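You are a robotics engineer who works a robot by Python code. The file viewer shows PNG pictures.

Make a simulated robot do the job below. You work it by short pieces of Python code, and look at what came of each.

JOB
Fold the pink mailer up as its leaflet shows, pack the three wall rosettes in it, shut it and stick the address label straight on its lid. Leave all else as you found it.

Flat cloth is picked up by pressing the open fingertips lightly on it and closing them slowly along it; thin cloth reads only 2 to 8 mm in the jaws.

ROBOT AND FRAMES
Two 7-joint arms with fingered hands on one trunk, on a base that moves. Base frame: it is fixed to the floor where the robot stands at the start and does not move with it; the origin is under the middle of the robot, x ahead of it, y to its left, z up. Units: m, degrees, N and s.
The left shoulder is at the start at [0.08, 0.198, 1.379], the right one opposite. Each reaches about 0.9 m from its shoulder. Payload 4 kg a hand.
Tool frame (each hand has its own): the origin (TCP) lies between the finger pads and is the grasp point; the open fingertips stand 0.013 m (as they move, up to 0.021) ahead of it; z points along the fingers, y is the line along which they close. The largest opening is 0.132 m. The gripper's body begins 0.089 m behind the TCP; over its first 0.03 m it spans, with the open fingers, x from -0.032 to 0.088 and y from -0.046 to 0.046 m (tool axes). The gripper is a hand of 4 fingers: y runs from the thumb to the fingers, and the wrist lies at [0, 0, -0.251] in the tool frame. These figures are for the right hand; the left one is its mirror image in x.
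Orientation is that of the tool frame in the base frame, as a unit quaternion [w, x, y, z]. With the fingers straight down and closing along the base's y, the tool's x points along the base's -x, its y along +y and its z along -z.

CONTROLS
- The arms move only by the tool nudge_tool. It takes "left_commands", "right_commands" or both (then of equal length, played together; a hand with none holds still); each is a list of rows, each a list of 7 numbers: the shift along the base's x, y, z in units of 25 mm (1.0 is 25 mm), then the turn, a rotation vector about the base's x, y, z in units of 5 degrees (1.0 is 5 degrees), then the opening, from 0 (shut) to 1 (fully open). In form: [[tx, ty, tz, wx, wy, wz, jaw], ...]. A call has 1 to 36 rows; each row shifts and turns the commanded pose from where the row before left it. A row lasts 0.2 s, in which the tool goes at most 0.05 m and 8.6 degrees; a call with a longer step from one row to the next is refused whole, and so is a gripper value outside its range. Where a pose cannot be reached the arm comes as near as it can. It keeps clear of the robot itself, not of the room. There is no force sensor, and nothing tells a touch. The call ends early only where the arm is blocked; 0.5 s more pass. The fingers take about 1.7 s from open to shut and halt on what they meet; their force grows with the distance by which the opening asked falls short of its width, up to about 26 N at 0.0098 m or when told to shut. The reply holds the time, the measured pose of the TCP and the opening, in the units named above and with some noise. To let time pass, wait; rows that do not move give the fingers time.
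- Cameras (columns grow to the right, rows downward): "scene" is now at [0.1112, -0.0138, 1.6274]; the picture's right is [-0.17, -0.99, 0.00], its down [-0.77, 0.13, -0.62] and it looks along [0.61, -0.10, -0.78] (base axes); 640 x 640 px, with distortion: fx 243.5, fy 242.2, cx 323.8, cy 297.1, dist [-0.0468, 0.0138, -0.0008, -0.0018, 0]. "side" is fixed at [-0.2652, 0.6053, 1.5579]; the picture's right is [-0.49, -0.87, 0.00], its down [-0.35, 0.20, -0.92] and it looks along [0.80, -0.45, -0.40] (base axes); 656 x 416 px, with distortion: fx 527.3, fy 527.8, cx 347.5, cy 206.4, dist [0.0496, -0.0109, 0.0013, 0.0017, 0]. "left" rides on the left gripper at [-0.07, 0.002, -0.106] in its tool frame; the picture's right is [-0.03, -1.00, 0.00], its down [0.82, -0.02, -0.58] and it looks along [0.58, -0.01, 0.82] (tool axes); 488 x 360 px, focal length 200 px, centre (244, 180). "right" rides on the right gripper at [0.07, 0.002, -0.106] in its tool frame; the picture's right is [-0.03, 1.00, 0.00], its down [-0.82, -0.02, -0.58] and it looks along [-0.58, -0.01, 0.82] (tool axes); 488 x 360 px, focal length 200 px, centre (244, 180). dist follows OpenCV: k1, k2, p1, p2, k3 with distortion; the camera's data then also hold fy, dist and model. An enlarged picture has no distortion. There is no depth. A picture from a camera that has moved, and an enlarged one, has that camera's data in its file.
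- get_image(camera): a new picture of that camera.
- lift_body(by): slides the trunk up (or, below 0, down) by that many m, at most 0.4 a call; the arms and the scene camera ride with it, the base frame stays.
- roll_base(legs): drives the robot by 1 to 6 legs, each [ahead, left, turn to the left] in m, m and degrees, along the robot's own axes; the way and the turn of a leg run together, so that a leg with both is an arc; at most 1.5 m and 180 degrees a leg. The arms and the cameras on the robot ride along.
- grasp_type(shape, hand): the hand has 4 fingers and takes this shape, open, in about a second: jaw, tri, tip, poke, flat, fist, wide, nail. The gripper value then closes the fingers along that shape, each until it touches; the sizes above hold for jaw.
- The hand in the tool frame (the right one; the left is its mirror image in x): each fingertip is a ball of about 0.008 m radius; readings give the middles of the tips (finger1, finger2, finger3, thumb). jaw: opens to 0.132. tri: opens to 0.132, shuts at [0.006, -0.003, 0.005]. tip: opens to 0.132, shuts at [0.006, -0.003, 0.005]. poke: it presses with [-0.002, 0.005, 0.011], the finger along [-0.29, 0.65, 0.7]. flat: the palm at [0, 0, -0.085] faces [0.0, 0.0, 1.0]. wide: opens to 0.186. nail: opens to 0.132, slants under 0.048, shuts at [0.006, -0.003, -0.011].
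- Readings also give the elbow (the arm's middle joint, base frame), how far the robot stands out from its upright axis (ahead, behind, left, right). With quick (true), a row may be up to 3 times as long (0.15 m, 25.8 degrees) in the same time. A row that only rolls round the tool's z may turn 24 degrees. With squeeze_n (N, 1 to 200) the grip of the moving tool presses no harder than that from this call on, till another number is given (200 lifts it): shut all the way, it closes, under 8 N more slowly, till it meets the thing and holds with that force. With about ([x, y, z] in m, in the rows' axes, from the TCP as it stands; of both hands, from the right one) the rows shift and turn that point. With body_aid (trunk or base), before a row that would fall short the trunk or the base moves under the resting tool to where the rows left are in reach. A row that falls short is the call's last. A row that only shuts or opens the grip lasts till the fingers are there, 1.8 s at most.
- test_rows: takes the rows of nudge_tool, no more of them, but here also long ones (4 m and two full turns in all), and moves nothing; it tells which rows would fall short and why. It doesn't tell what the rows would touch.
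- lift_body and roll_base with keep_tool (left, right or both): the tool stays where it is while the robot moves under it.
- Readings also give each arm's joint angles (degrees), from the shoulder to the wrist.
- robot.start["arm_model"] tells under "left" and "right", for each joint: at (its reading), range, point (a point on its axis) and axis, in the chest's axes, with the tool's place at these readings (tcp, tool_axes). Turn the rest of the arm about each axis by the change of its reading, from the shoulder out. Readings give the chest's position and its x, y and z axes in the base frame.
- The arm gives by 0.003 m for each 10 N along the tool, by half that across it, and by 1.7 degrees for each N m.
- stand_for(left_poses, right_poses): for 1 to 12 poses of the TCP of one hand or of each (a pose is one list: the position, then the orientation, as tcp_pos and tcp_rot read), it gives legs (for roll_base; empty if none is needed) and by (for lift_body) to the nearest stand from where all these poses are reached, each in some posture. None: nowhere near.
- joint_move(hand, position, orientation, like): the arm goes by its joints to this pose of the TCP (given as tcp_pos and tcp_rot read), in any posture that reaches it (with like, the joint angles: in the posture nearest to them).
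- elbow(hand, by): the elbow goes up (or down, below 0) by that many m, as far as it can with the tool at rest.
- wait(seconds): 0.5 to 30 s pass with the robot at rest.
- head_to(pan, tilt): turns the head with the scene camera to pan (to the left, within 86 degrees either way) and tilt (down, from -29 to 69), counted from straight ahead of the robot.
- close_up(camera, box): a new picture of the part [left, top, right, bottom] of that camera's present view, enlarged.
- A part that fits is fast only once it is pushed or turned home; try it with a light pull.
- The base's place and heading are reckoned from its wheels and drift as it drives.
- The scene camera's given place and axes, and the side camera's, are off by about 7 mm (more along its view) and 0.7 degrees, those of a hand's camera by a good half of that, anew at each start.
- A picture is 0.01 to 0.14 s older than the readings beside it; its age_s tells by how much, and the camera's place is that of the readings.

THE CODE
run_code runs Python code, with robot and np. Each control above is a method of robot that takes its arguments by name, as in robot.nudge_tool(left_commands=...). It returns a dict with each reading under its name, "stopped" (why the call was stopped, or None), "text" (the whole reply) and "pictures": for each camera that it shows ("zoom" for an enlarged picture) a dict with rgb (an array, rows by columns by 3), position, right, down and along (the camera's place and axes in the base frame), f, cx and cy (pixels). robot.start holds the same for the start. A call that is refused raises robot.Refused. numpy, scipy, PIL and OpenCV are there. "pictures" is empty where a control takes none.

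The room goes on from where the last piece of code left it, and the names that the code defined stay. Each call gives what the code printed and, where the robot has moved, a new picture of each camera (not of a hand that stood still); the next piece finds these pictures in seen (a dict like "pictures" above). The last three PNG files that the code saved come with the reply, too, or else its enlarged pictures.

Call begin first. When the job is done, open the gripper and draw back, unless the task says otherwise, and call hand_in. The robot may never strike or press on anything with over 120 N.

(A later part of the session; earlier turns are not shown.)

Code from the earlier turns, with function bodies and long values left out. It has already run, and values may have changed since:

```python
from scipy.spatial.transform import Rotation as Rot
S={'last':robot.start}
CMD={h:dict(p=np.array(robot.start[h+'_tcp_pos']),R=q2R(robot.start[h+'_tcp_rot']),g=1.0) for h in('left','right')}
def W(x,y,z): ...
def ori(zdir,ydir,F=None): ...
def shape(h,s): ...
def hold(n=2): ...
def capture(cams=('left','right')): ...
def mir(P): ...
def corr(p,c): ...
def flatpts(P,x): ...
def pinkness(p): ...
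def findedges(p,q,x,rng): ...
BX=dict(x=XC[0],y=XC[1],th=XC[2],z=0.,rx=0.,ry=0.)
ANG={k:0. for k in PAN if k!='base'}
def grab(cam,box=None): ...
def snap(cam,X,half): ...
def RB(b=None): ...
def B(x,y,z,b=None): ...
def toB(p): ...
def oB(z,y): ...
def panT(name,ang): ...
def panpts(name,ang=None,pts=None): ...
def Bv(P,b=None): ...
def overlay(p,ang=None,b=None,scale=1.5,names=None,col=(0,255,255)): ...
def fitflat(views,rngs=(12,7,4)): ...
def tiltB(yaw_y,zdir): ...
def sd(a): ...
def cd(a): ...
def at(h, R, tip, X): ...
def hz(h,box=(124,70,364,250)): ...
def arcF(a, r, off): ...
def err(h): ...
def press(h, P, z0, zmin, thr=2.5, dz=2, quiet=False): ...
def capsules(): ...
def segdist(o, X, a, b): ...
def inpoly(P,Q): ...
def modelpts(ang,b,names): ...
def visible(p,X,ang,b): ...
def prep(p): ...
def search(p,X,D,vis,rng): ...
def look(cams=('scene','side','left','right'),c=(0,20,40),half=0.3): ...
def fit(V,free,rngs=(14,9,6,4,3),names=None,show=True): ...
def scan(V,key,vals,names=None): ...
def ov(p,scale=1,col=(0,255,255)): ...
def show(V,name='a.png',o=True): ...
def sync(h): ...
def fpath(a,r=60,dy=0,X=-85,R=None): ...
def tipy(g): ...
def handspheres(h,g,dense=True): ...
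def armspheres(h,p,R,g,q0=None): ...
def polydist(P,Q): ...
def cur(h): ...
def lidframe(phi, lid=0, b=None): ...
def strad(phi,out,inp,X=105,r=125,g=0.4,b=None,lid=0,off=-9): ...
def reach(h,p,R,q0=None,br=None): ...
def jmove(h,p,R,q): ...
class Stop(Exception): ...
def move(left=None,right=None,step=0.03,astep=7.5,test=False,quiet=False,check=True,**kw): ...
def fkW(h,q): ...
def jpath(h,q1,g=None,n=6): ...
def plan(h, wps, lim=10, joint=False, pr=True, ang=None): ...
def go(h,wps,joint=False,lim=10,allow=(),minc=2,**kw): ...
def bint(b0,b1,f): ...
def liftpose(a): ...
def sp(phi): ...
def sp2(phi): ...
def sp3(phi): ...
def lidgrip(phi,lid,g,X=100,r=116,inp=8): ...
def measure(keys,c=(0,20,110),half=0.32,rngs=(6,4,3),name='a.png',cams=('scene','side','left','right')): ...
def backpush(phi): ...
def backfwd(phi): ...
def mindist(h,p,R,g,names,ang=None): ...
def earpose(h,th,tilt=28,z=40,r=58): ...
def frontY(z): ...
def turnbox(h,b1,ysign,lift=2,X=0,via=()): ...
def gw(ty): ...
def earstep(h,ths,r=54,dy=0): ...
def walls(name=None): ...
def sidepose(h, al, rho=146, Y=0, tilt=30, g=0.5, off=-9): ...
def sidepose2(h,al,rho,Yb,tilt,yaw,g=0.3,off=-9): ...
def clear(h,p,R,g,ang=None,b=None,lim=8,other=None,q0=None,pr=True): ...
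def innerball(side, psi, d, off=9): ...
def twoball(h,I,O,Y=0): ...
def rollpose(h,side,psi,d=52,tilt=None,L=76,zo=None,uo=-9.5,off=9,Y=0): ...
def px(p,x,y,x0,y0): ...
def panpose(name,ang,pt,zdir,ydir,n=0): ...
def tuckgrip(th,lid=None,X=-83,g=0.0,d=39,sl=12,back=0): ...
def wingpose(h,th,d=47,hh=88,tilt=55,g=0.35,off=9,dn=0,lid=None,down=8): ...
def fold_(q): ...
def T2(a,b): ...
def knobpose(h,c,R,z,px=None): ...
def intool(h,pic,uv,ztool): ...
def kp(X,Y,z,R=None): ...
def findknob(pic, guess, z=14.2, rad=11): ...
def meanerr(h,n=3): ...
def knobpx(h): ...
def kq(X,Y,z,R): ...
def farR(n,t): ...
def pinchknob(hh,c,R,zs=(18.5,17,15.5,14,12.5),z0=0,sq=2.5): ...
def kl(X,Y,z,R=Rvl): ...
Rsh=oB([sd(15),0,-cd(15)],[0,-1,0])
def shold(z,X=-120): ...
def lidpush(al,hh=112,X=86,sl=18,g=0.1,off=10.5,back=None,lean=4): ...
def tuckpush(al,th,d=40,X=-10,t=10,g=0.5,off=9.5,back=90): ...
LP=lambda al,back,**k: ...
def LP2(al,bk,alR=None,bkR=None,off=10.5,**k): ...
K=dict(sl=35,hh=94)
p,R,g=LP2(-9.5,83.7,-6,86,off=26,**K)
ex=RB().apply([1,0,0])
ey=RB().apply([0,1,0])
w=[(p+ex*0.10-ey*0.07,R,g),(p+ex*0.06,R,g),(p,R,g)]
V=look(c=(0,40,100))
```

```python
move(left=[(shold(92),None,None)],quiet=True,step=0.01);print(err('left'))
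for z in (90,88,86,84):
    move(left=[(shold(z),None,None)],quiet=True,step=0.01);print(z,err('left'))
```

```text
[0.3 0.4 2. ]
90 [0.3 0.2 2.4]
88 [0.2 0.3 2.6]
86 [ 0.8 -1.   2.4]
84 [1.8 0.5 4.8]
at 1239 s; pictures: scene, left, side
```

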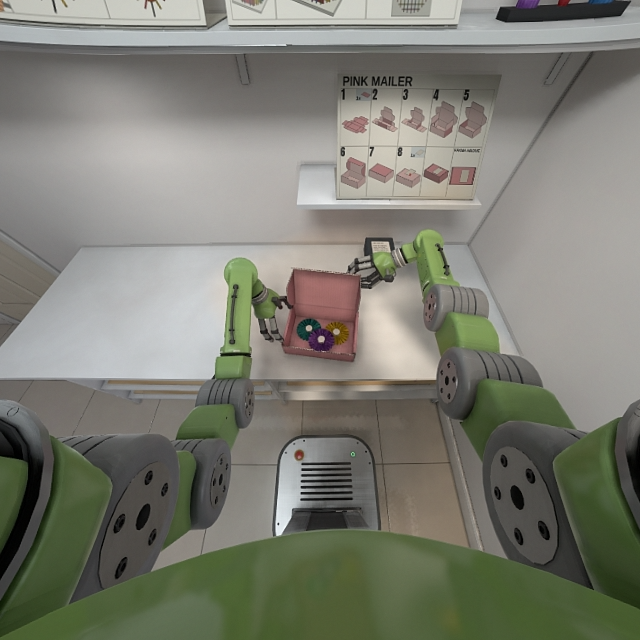

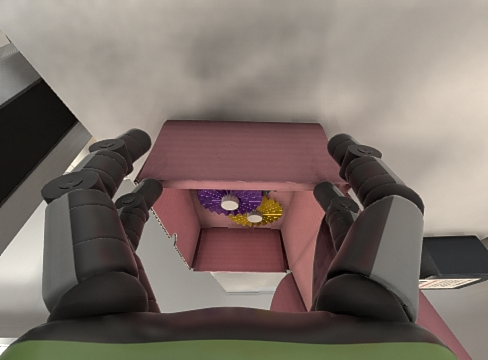

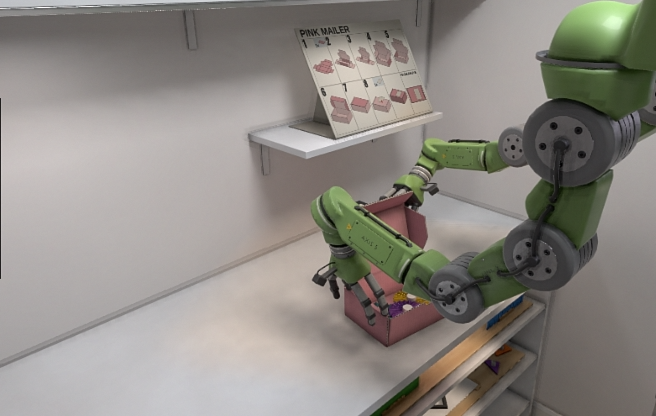

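```python
move(left=[(shold(82.5),None,None)],quiet=True,step=0.01);print(err('left'))
w=[LP2(-9.5,83.7,-6,86,off=12,**K),LP2(-6,87,-3,88,**K),LP(0,90,**K),LP(7,91,**K),LP(15,91,**K)]
move(right=w,step=0.012,astep=4)
print(err('left'))
ANG.update(lid=15,back=91)
V=look(c=(0,20,100));fit(V,['lid','back','wingL','wingR','tuck']);show(V)
```

```text
[0.3 0.6 4.4]
right W [ 89.4 214.3 181. ] err [ 0.3 -1.8  2.6] deg [-0.1  0.3 -0.2] w 0.0127 J [  12   -5   48   57   93 -114  -59]
 t 1242.4 chest z 1.3678
[0.1 0.3 4.3]
fit {'lid': 7.0, 'back': 94.4, 'wingL': 82.3, 'wingR': 75.5, 'tuck': 75.2} score 0.179
at 1242 s; pictures: scene, right, side, a.png
```

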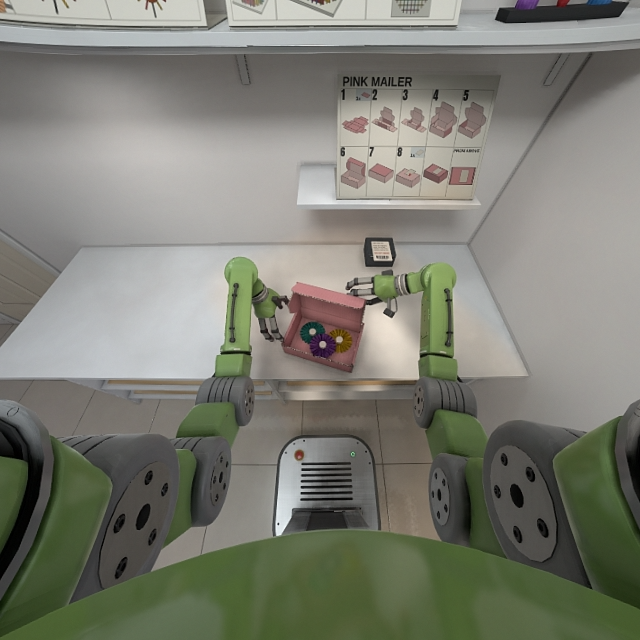

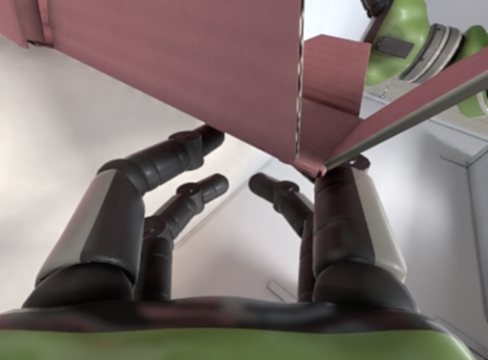

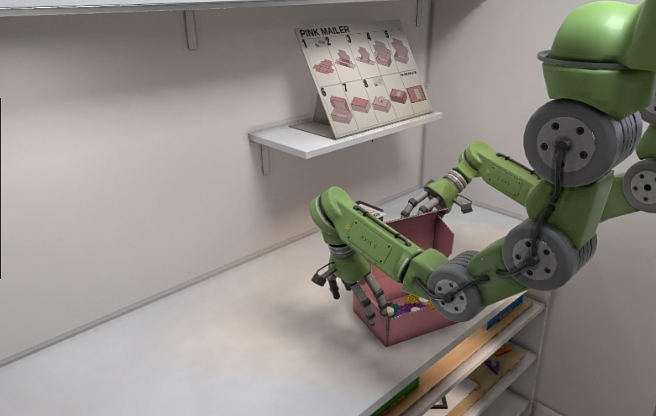

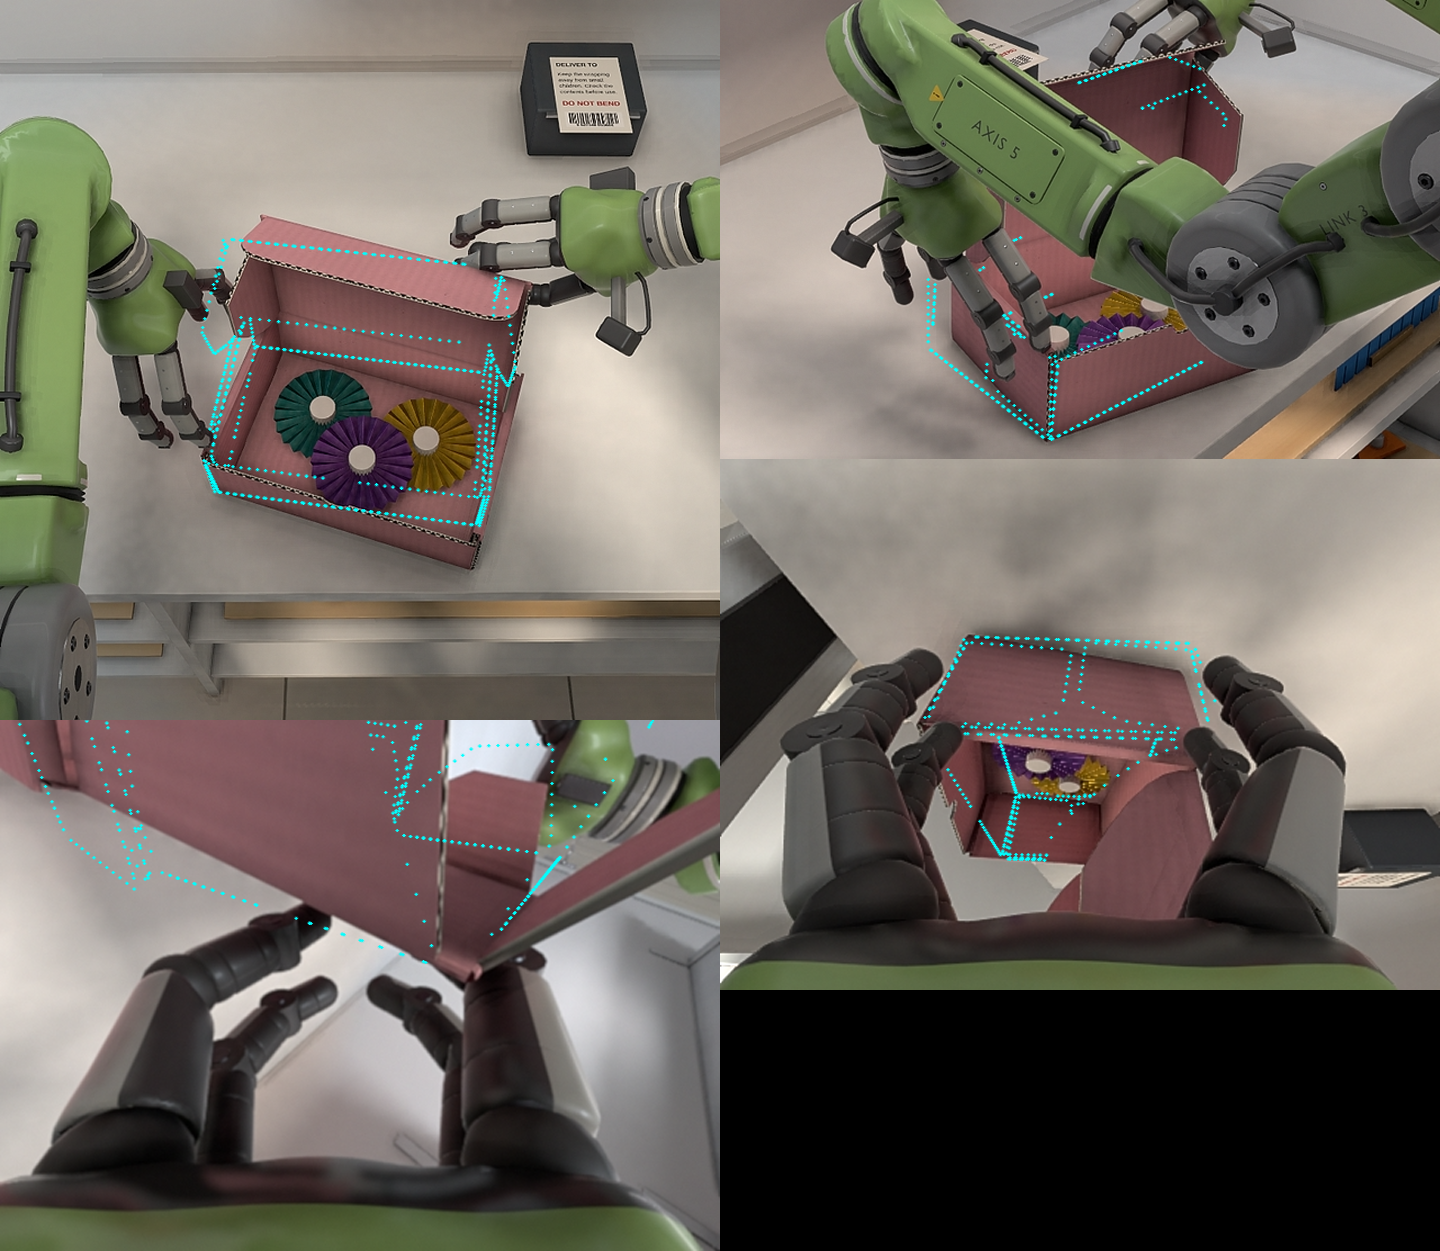

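```python
move(right=[LP(7,91,**K),LP(0,90,**K),LP2(-6,87,-3,88,**K)],step=0.012,astep=4)
move(left=[(shold(100),None,None),(shold(115,X=-150),None,None)],step=0.015)
BX.update(x=-8.1+12,y=153.9-18,th=-17.5);ANG.update(lid=-5,back=84,wingL=85.5,wingR=87,tuck=60)
V=look(c=(0,20,80));fit(V,['x','y','th']);fit(V,['x','y','th','lid','back','tuck','front']);show(V)
print(RB().inv().apply(Rsh.as_matrix().T))
```

```text
right W [ 96.4 262.1 172. ] err [ 0.4 -1.3  2.3] deg [ 0.  -0.  -0.1] w 0.0125 J [  11   24   36   29   97 -121  -47]
 t 1244.2 chest z 1.3683
left W [-174.3  177.2  116.9] err [1.1 1.7 1.7] deg [ 0.1 -0.3  0. ] w 0.1101 J [   6    5   35   70   75 -146 -130]
 t 1245.5 chest z 1.3698
fit {'x': -0.3, 'y': 132.3, 'th': -18.0} score 0.309
fit {'x': -0.6, 'y': 131.9, 'th': -18.0, 'lid': 5.5, 'back': 78.5, 'tuck': 55.3, 'front': 86.3} score 0.347
[[ 0.9522  0.1623  0.2588]
 [ 0.168  -0.9858  0.    ]
 [ 0.2551  0.0435 -0.9659]]
at 1246 s; pictures: scene, right, left, side, a.png
```

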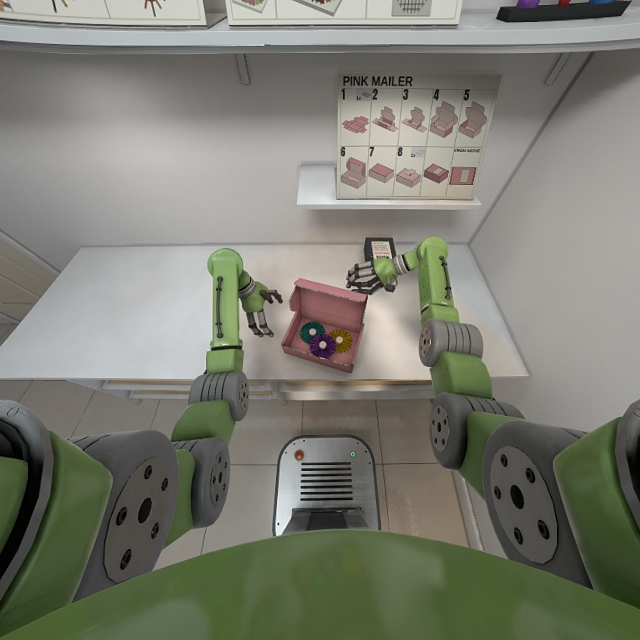

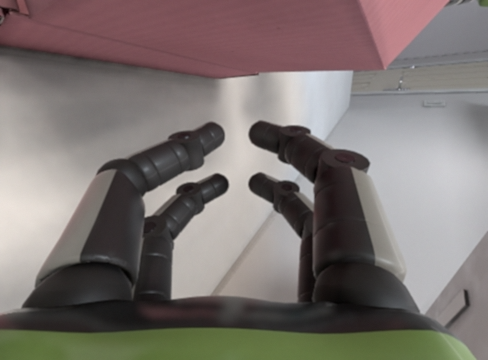

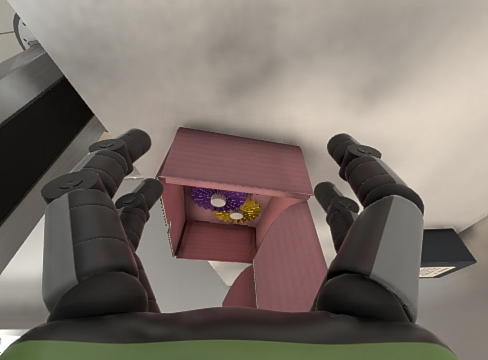

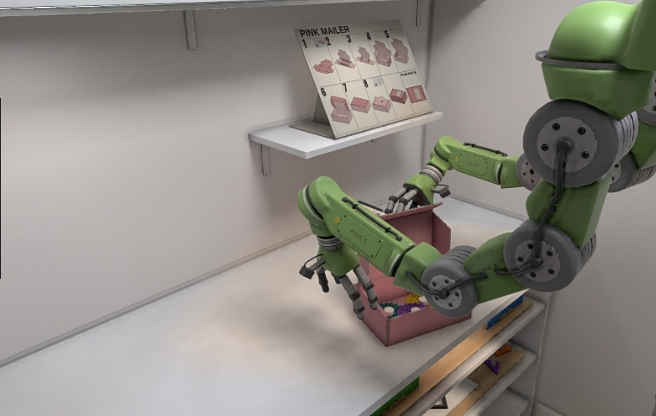

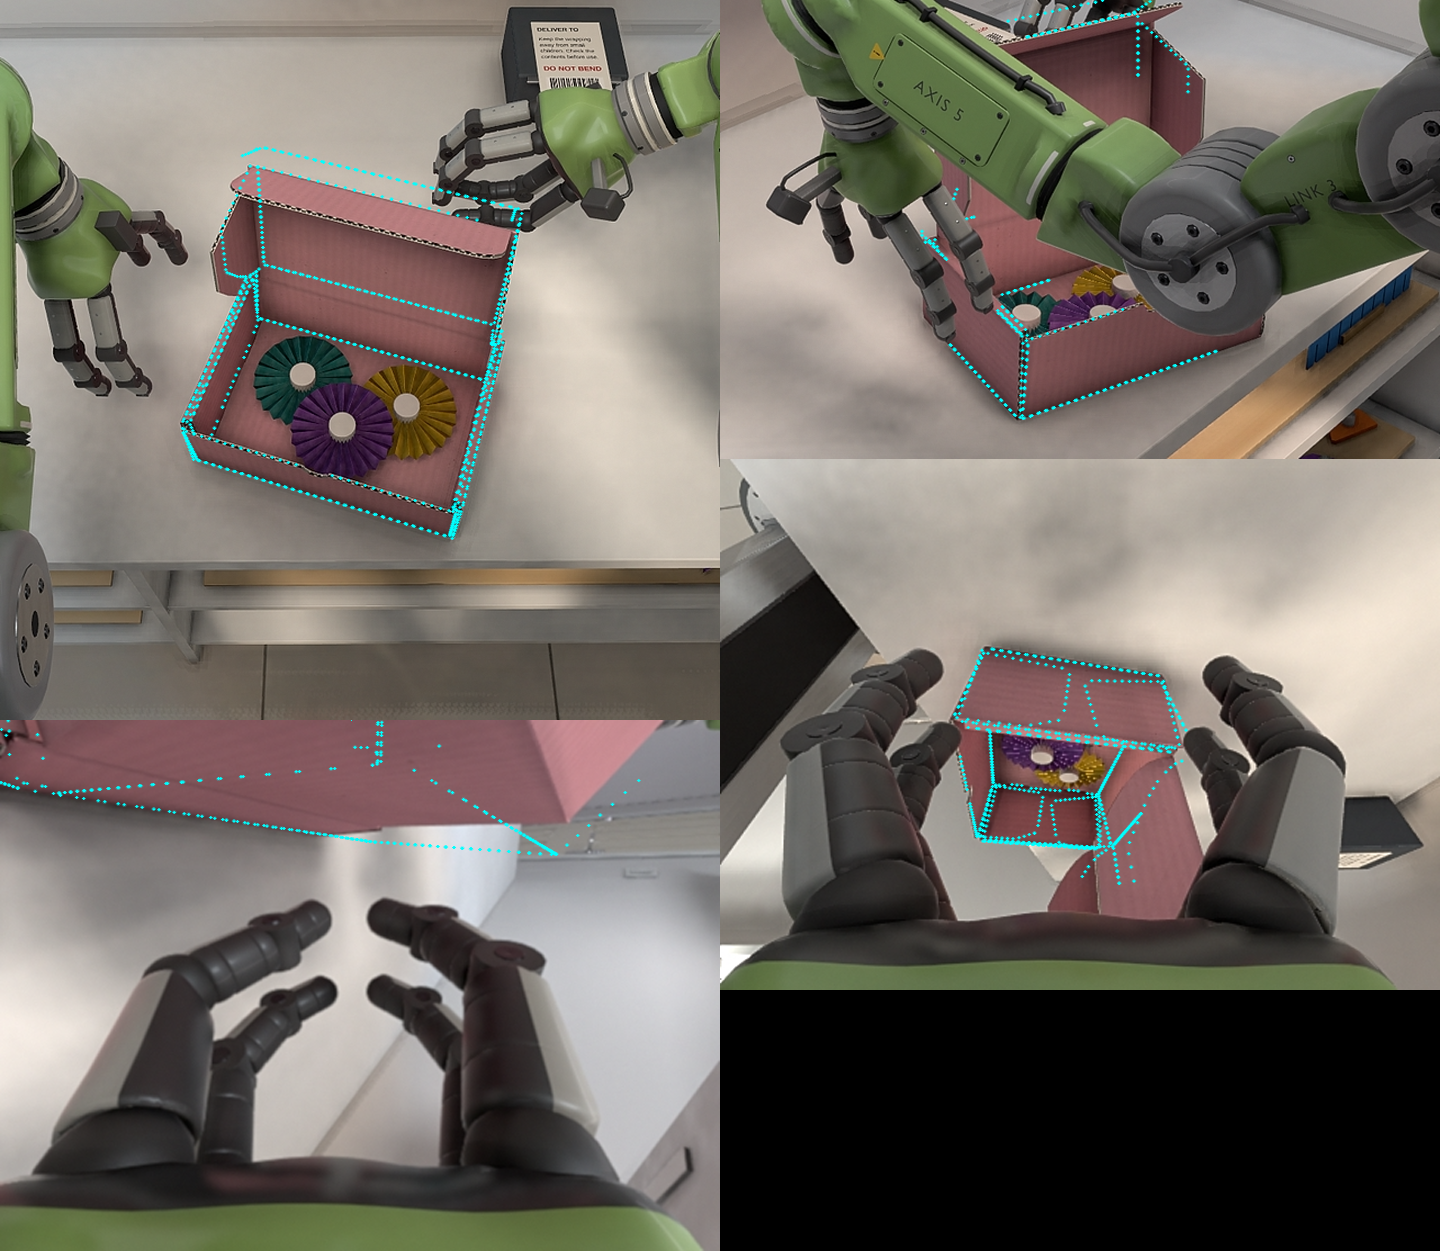

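```python
ANG.update(lid=5,back=85,tuck=60);fit(V,['lid','back','tuck'],rngs=(6,4,3));fit(V,['x','y','th','lid','back','tuck','front','wingL','wingR'],rngs=(4,3,2));show(V,'b.png')
move(left=[(CMD['left']['p']+np.array([0,0,0.03])-RB().apply([0.05,0,0]),None,1.0)])
shape('left','wide')
def tips(h):
    r=robot.wait(seconds=0.5);p=np.array(r[h+'_tcp_pos']);q=r[h+'_tcp_rot'];R=Rot.from_quat([q[1],q[2],q[3],q[0]])
    ks=[k for k in r if h in k and ('tip' in k or 'finger' in k or 'thumb' in k)]
    return r,ks,p,R
r,ks,p,R=tips('left');print(ks,[r[k] for k in ks]);print(list(r.keys()))
```

```text
fit {'lid': 3.1, 'back': 85.9, 'tuck': 58.0} score 0.405
fit {'x': -0.6, 'y': 132.0, 'th': -18.3, 'lid': 2.0, 'back': 86.5, 'tuck': 58.5, 'front': 86.2, 'wingL': 85.8, 'wingR': 86.9} score 0.398
left W [-220.8  192.1  146.7] err [2.1 0.9 1.5] deg [ 0.1 -0.2 -0.1] w 0.1319 J [  12    8   40   63   81 -154 -128]
 t 1246.4 chest z 1.3679
['left_fingertips'] [[[-0.0173, 0.1025, -0.0124], [0.0183, 0.1015, -0.013], [0.0177, -0.1028, -0.0124], [-0.0193, -0.1018, -0.0146]]]
['stopped', 'text', 't', 'left_tcp_pos', 'left_tcp_rot', 'left_grip_width', 'left_shape', 'left_fingertips', 'left_joint angles', 'left_elbow', 'right_tcp_pos', 'right_tcp_rot', 'right_grip_width', 'right_shape', 'right_fingertips', 'right_joint angles', 'right_elbow', 'trunk travel left (down, up)', 'robot x, y, heading', 'stands out', 'chest position', 'chest axes', 'head pan, tilt', 'pictures']
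at 1248 s; pictures: scene, left, side, b.png
```

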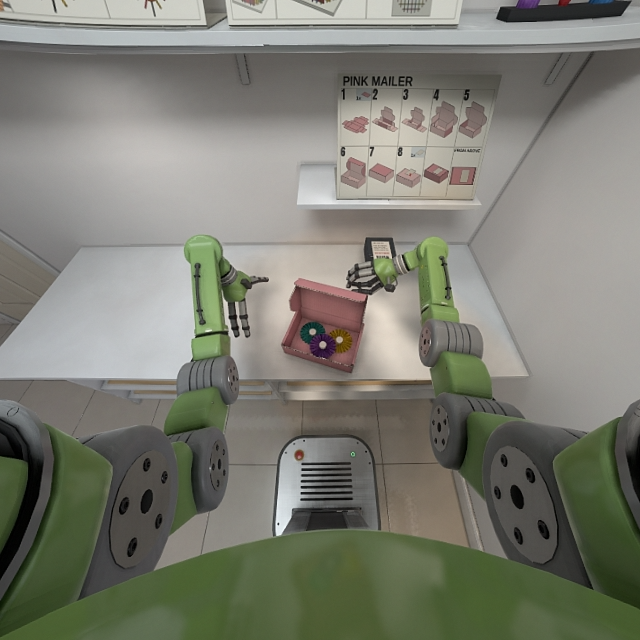

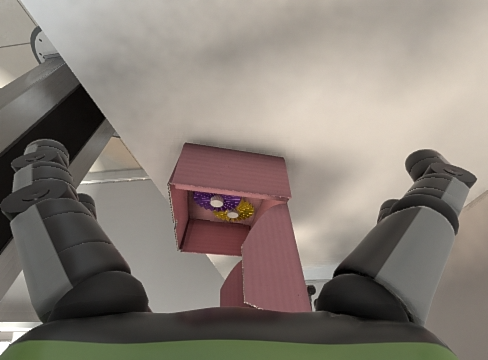

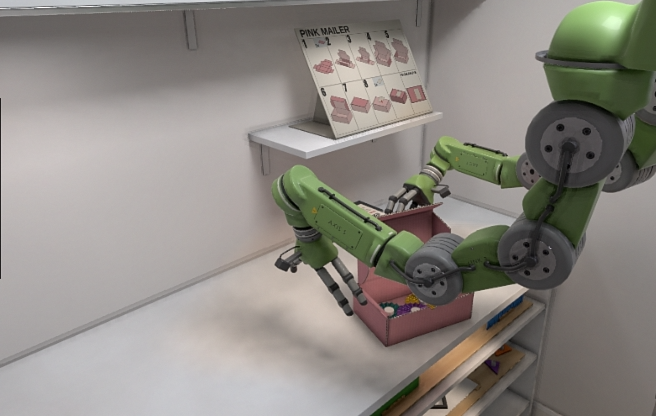

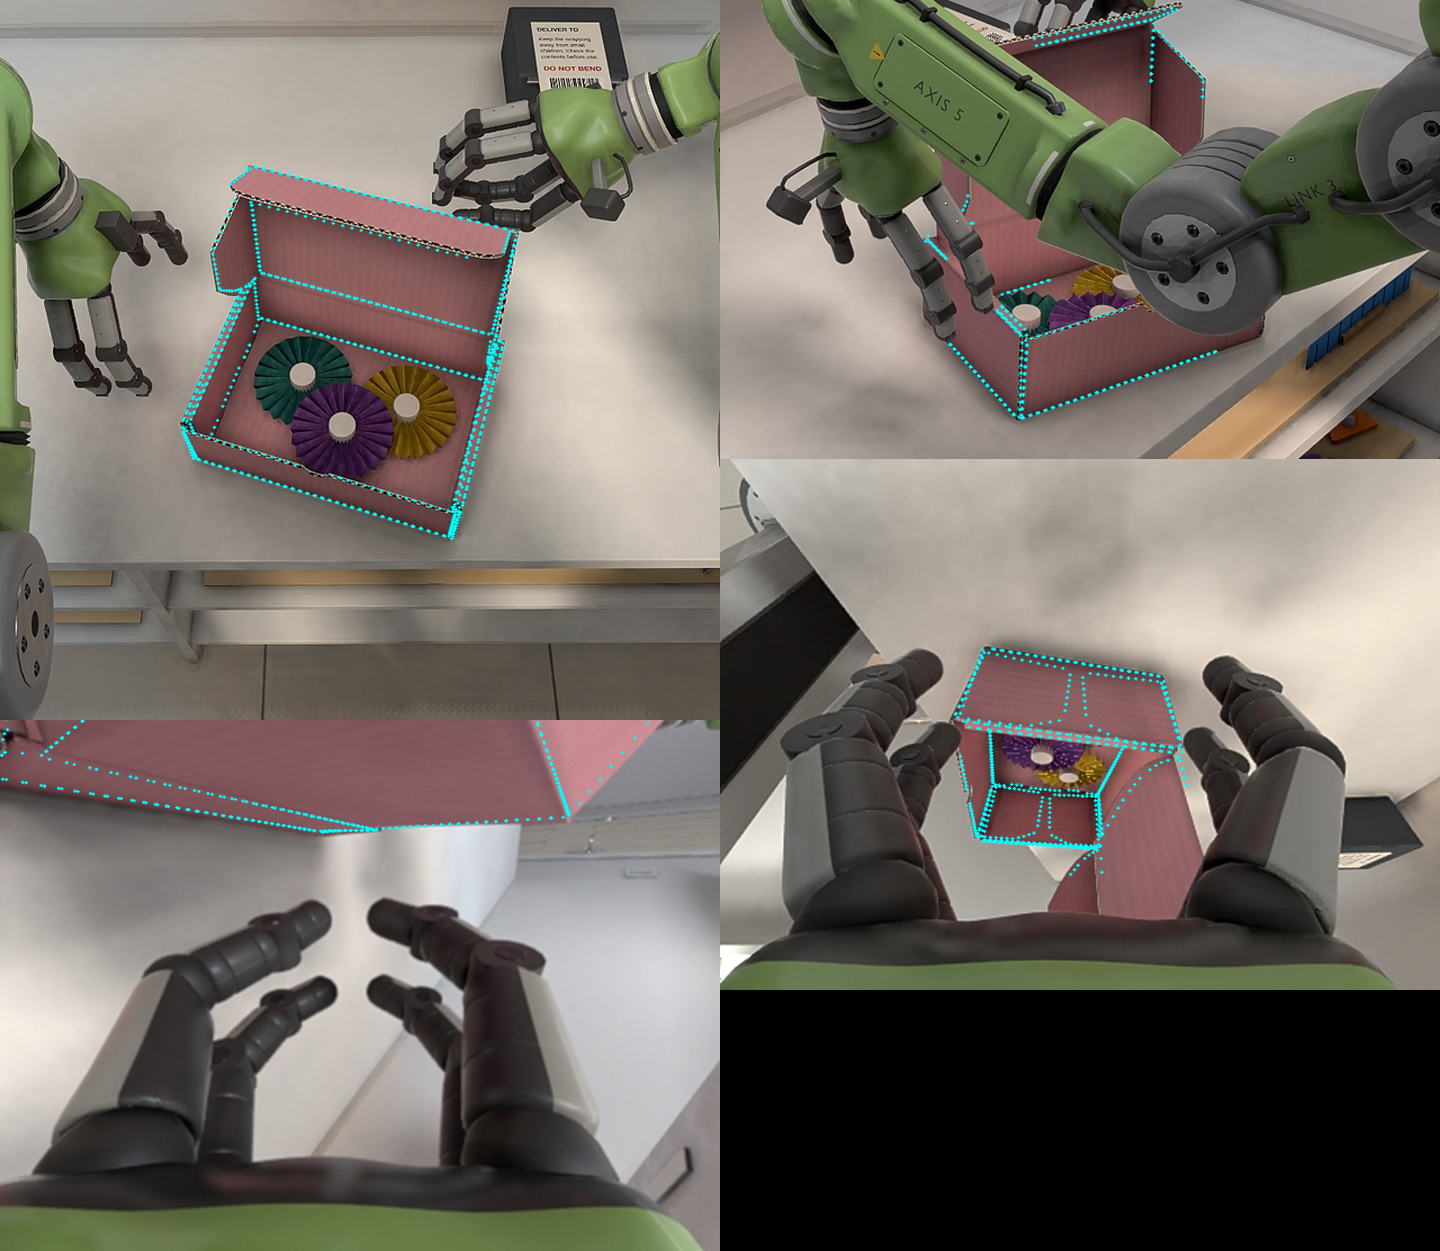

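```python
for g in (0.9,0.82,0.75):
    move(left=[(None,None,g)],quiet=True);r=robot.wait(seconds=0.5);print(g,r['left_grip_width'],np.round(np.array(r['left_fingertips'])*1000,0).tolist())
move(left=[(None,None,0.82)],quiet=True);r=robot.wait(seconds=0.5)
p=np.array(r['left_tcp_pos']);a=snap('scene',p+np.array([0,0,0.04]),0.14);b=snap('side',p+np.array([0,0,0.04]),0.14);c=grab('left')
show([a,b,c],o=False)
```

```text
0.9 0.1664 [[-18.0, 92.0, -6.0], [18.0, 92.0, -6.0], [18.0, -92.0, -6.0], [-19.0, -92.0, -7.0]]
0.82 0.151 [[-18.0, 84.0, -1.0], [19.0, 84.0, -1.0], [18.0, -84.0, -2.0], [-19.0, -84.0, -1.0]]
0.75 0.1379 [[-19.0, 77.0, 3.0], [18.0, 77.0, 3.0], [18.0, -78.0, 2.0], [-18.0, -78.0, 3.0]]
at 1254 s; pictures: scene, left, side, a.png
```

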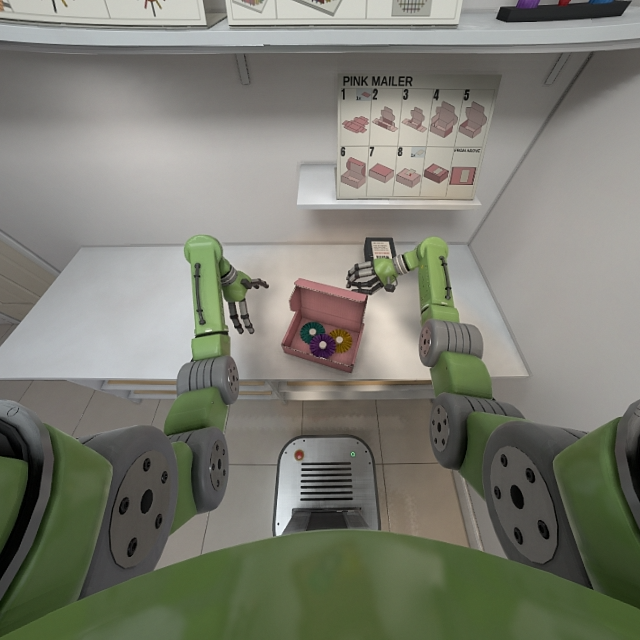

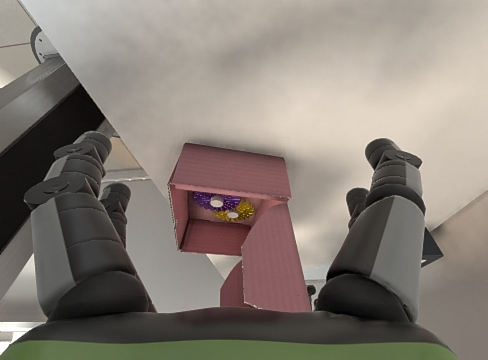

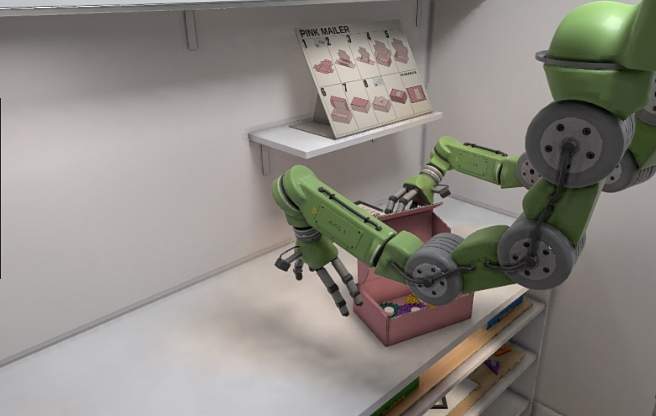

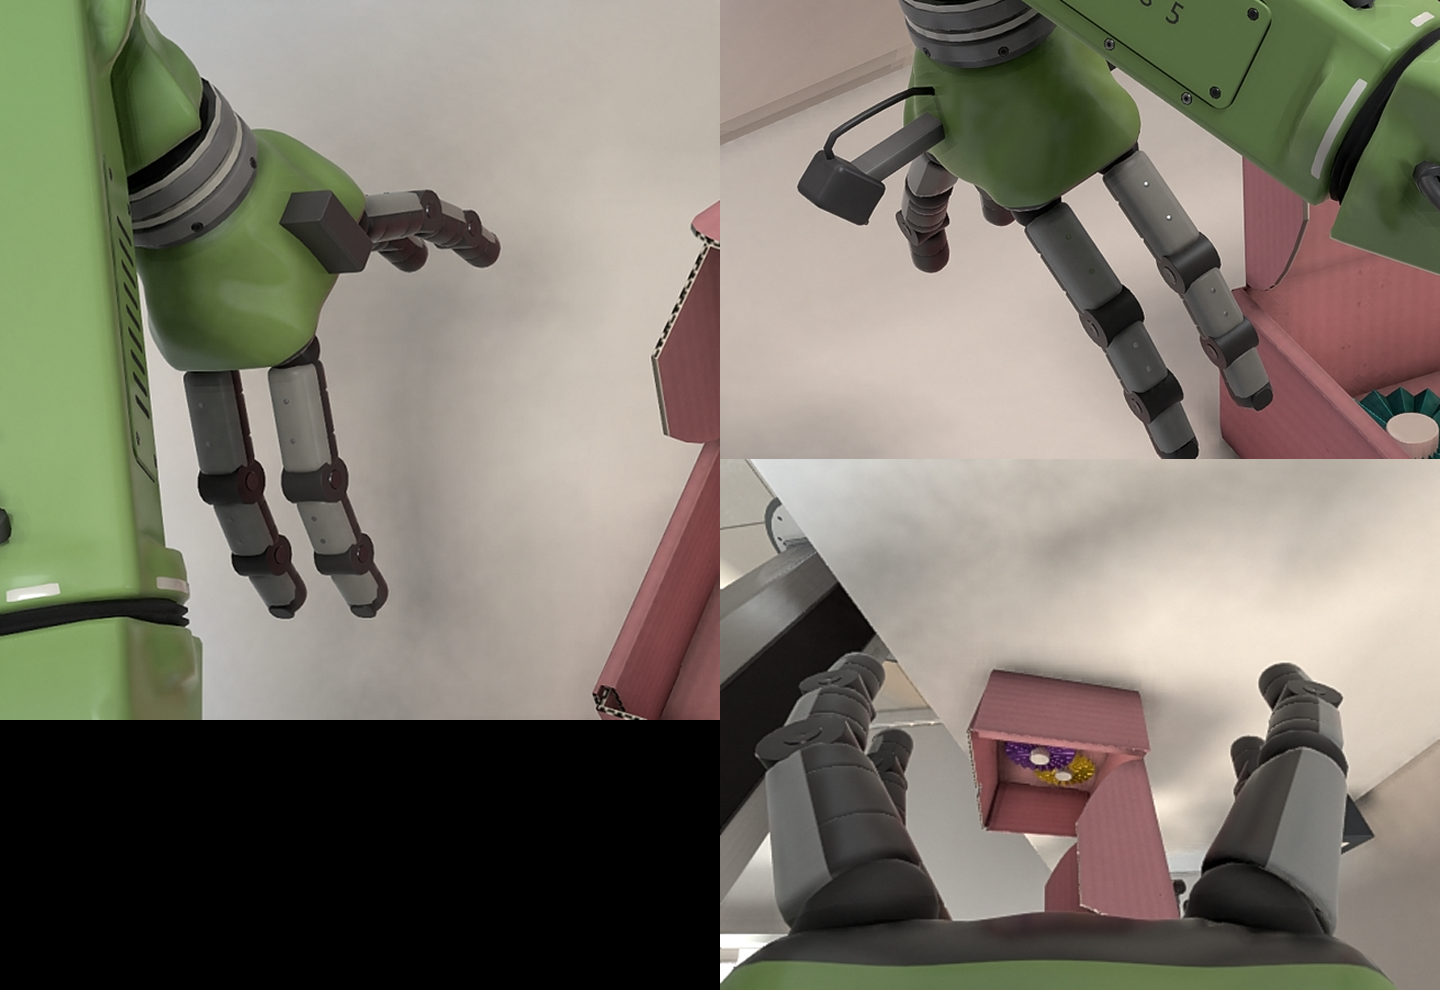

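```python
def clasp(t=75,X=-110,z=42,b=None):
    b=b or BX
    R=Rot.from_matrix(RB(b).as_matrix()@RB().inv().as_matrix())*oB([sd(t),0,-cd(t)],[0,1,0])
    return at('left',R,(0,0,-1),Bv([X,0,z],b)),R
for dz in (0,-0.05,-0.1):
  S['dz']=dz;print(dz)
  for t in (65,75,82):
    for b in (BX,dict(BX,y=150,th=-8,x=0)):
        p,R=clasp(t,b=b);ok,h,q=clear('left',p-R.apply([0,0,0.02]),R,1.0,b=b,pr=False,q0=np.array([30,10,20,60,0,-90,0.]));print(t,ok,q.astype(int),{k:v for k,v in h.items() if 'TABLE' in k or 'FOLD' in k})
S['dz']=0
print([(j['range']) for j in robot.start['arm_model']['left']['joints']] if 'joints' in robot.start['arm_model']['left'] else robot.start['arm_model']['left'].keys())
```

```text
0
65 False [  16   60  -18   13   90 -121   -7] {}
65 True [  19   31   11   22   99 -125    8] {}
75 False [  18   61  -24   13   97 -128   -6] {}
75 False [  21   59  -21    7   98 -120  -10] {}
82 False [  19   59  -24   15  105 -135   -1] {'TABLE:bbox': 6}
82 False [  22   54  -19   12  108 -130   -3] {'TABLE:bbox': 6}
-0.05
65 True [  16   36   15   17  105 -139   17] {}
65 True [  19   18   31   26  108 -135   24] {}
75 False [  18   63  -23   15  105 -135    4] {}
75 True [  21   34   13   15  113 -135   14] {}
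82 False [  18   59  -21   18  116 -144   12] {'TABLE:bbox': 6}
82 False [  22   44   -8   23  120 -140   16] {'TABLE:bbox': 6}
-0.1
65 True [  16   25   37   13  114 -148   30] {}
65 True [  19   10   47   24  114 -141   34] {}
75 True [  18   42   13   10  120 -149   24] {}
75 True [  21   19   38   14  121 -143   28] {}
82 False [  18   50   -7   18  130 -155   29] {'TABLE:bbox': 6}
82 True [  21   30   24    8  126 -145   24] {'TABLE:bbox': 6}
dict_keys(['at', 'range', 'point', 'axis', 'slides', 'tcp', 'tool_axes'])
at 1254 s; pictures: none, as the robot has not moved
```

```python
BX0=dict(BX)
for dz in (-0.04,-0.09):
  S['dz']=dz
  for x,y,th in ((0,135,-8),(0,135,0),(20,140,-4),(0,150,-2)):
    BX.update(x=x,y=y,th=th);out=[]
    p,R=clasp(75)
    for pp in (p,p-R.apply([0,0,0.04])):
        ok,h,q=clear('left',pp,R,1.0,pr=False,q0=np.array([20,20,30,30,110,-135,20.]));out.append((int(ok),int(q[3]),int(q[5])))
    for P in (LP(2,86.5,off=24,**K),LP(45,91,**K),LP(72,91,**K),tuckpush(42,60),tuckpush(57,105),tuckpush(68,103)):
        ok,h,q=clear('right',*P,pr=False);out.append((int(ok),int(q[3]),round(float(fold_(q)),2)))
    print(dz,x,y,th,out)
S['dz']=0;BX.update(BX0)
```

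```text
-0.04 0 135 -8 [(1, 21, -135), (1, 17, -139), (1, 34, -0.05), (1, 85, 0.36), (1, 94, 0.41), (1, 61, 0.0), (1, 66, 0.0), (1, 68, 0.0)]
-0.04 0 135 0 [(1, 31, -131), (1, 28, -138), (1, 26, 0.0), (1, 77, 0.28), (1, 86, 0.34), (1, 66, 0.0), (1, 72, 0.0), (1, 73, 0.0)]
-0.04 20 140 -4 [(1, 28, -130), (1, 24, -136), (1, 28, -0.09), (1, 79, 0.3), (1, 87, 0.36), (1, 66, 0.0), (1, 72, 0.0), (1, 73, 0.0)]
-0.04 0 150 -2 [(1, 26, -130), (1, 22, -136), (1, 26, 0.0), (1, 76, 0.26), (1, 86, 0.33), (1, 63, 0.0), (1, 68, 0.0), (1, 70, 0.0)]
-0.09 0 135 -8 [(1, 25, -143), (1, 19, -149), (1, 34, -0.05), (1, 88, 0.38), (1, 100, 0.45), (0, 62, 0.0), (1, 63, 0.0), (1, 66, 0.0)]
-0.09 0 135 0 [(1, 35, -136), (1, 31, -145), (1, 26, 0.0), (1, 79, 0.29), (1, 91, 0.37), (0, 66, 0.0), (1, 69, 0.0), (1, 72, 0.0)]
-0.09 20 140 -4 [(1, 32, -136), (1, 27, -143), (1, 28, -0.08), (1, 81, 0.31), (1, 93, 0.39), (0, 67, 0.0), (1, 69, 0.0), (1, 72, 0.0)]
-0.09 0 150 -2 [(1, 31, -136), (1, 26, -144), (1, 26, 0.0), (1, 79, 0.28), (1, 91, 0.36), (0, 61, 0.0), (1, 65, 0.0), (1, 68, 0.0)]
at 1254 s; pictures: none, as the robot has not moved
```

```python
ex=RB().apply([1,0,0]);ey=RB().apply([0,1,0])
p=CMD['right']['p'];Rv=ori([0,0,-1],[0,-1,0],RB());Xp=66
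via=[(p+ex*0.07+ey*0.005,None,0.2),(W(235,110,150),ori([-0.3,0,-1],[-0.7,-0.7,0]),0.2),(B(Xp+40,-90,135),Rv,0.2),(B(Xp,frontY(60),112),Rv,0.2)]
plan('right',via,lim=12,joint=False);print(S['worst'])
go('right',via)
clear('right',B(Xp,frontY(60),60),Rv,0.2)
b1=dict(BX,x=0,y=142,th=0);clear('right',Bv([Xp,frontY(60),60],b1),ori([0,0,-1],[0,-1,0],RB(b1)),0.0,b=b1)
V=look(c=(0,0,60));show(V)
```

```text
plan right [ -29  -20   45   89   63 -151  -70] {}
{}
right W [ 35.9  35.9 113.2] err [-1.2  0.4  1.2] deg [-0.3 -0.  -0.1] w 0.0257 J [ -29  -27   58   79   55 -141  -78]
 t 1259.5 chest z 1.3741
right reach [ -29  -22   45   80   46 -129  -87] {}
right reach [ -23  -18   41   81   47 -131 -110] {'front:Ptip': -3, 'front:Pd': 0, 'front:Pm': 7, 'front:Mtip': -3, 'front:Md': 0}
at 1260 s; pictures: scene, right, side, a.png
```

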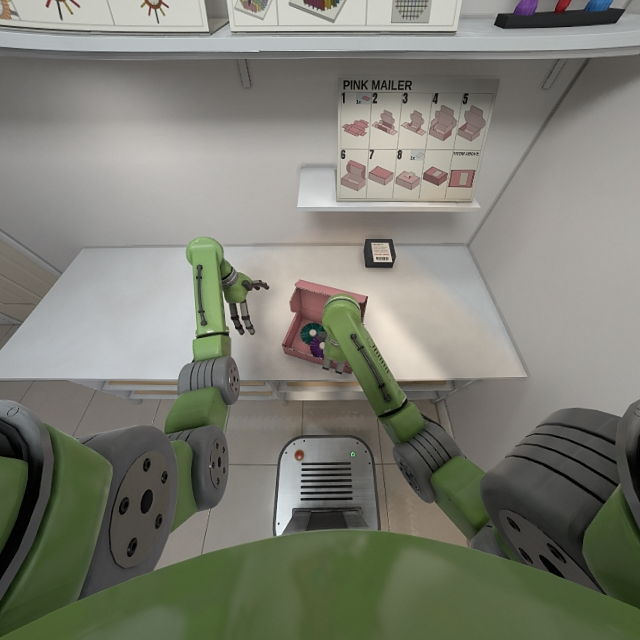

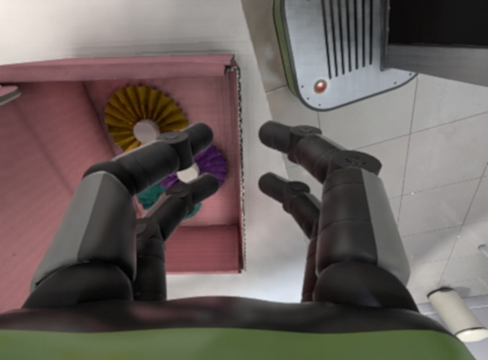

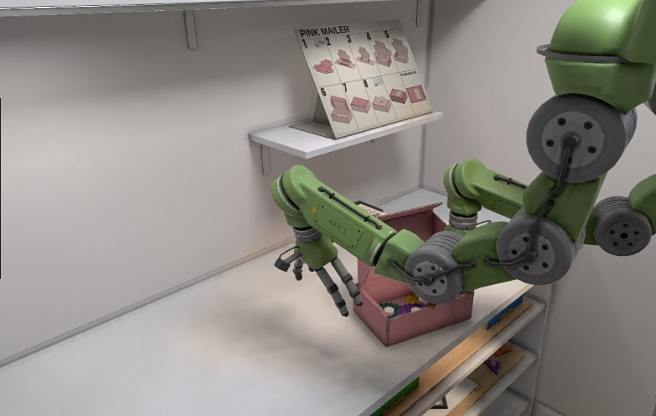

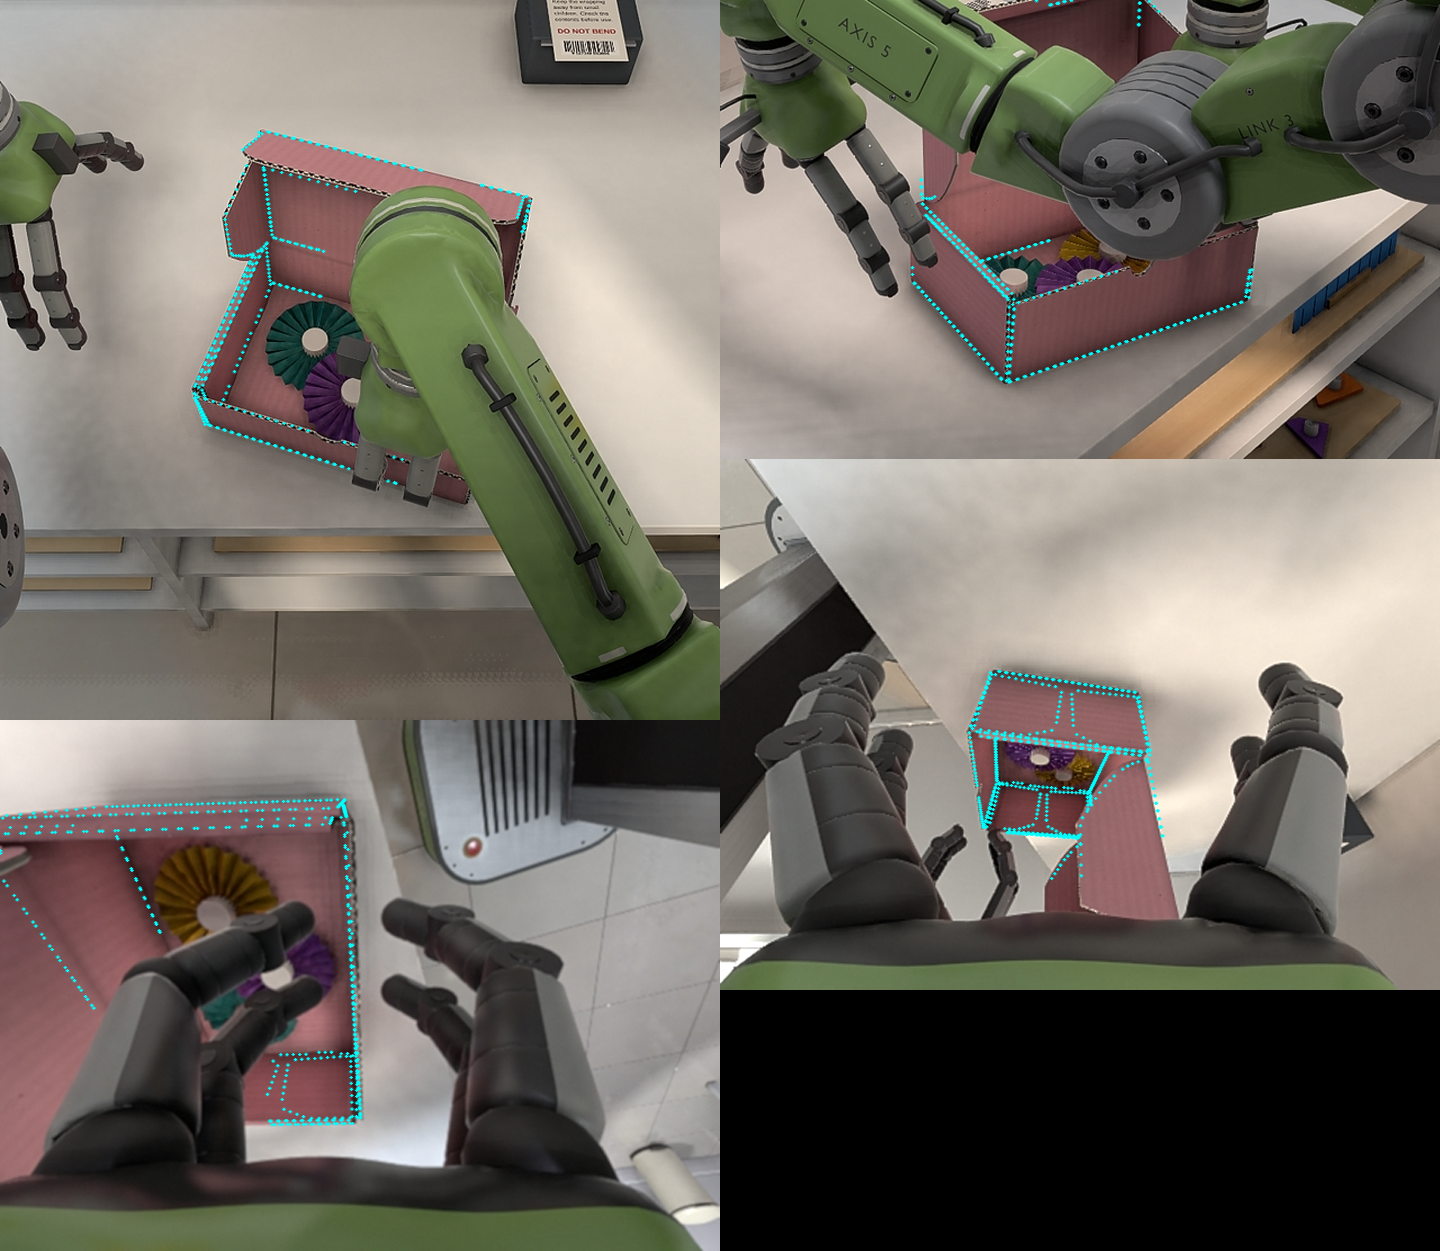

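```python
h='right';Rb=lambda b:ori([0,0,-1],[0,-1,0],RB(b));y=frontY(57)
go(h,[(B(Xp,y,60),Rv,0.2)],quiet=True,step=0.015)
move(right=[(None,None,0)],squeeze_n=16)
b0=dict(BX);n=8
move(right=[(Bv([Xp,y,61],bint(b0,b1,f)),Rb(bint(b0,b1,f)),None) for f in np.linspace(0,1,n)]+[(Bv([Xp,y,60],b1),None,None)],step=0.008,astep=2)
BX.update(b1)
move(right=[(None,None,0.2)],squeeze_n=200,quiet=True)
go('right',[(B(Xp,y,112),None,None),(W(200,70,135),ori([-0.3,0,-1],[-0.7,-0.7,0]),0.2),(W(250,130,135),ori([-0.3,0,-1],[-1,0,0]),0.1)],allow=('front',))
V=look(c=(0,20,80));fit(V,['x','y','th']);fit(V,['x','y','th','lid','back','tuck','front'],rngs=(4,3));show(V)
```

```text
right W [36.1 34.7 60.4] err [-1.  -1.   0.4] deg [-0.3 -0.  -0.1] w 0.0 J [ -29  -23   47   80   47 -130  -86]
 t 1263.2 chest z 1.3697
right W [66.2 61.4 61.9] err [ 0.2 -0.9  1.9] deg [-0.3 -0.2  0.1] w 0.0 J [ -23  -19   43   80   48 -132 -110]
 t 1266.6 chest z 1.3697
right W [250.  128.8 135.9] err [ 0.  -1.2  0.9] deg [-0.2  0.3 -0. ] w 0.0118 J [  17  -17   71   51   71 -140  -48]
 t 1271.7 chest z 1.3681
fit {'x': 0.3, 'y': 141.5, 'th': 0.0} score 0.391
fit {'x': 0.3, 'y': 141.6, 'th': -0.1, 'lid': -0.3, 'back': 87.9, 'tuck': 57.9, 'front': 86.2} score 0.399
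at 1272 s; pictures: scene, right, side, a.png
```

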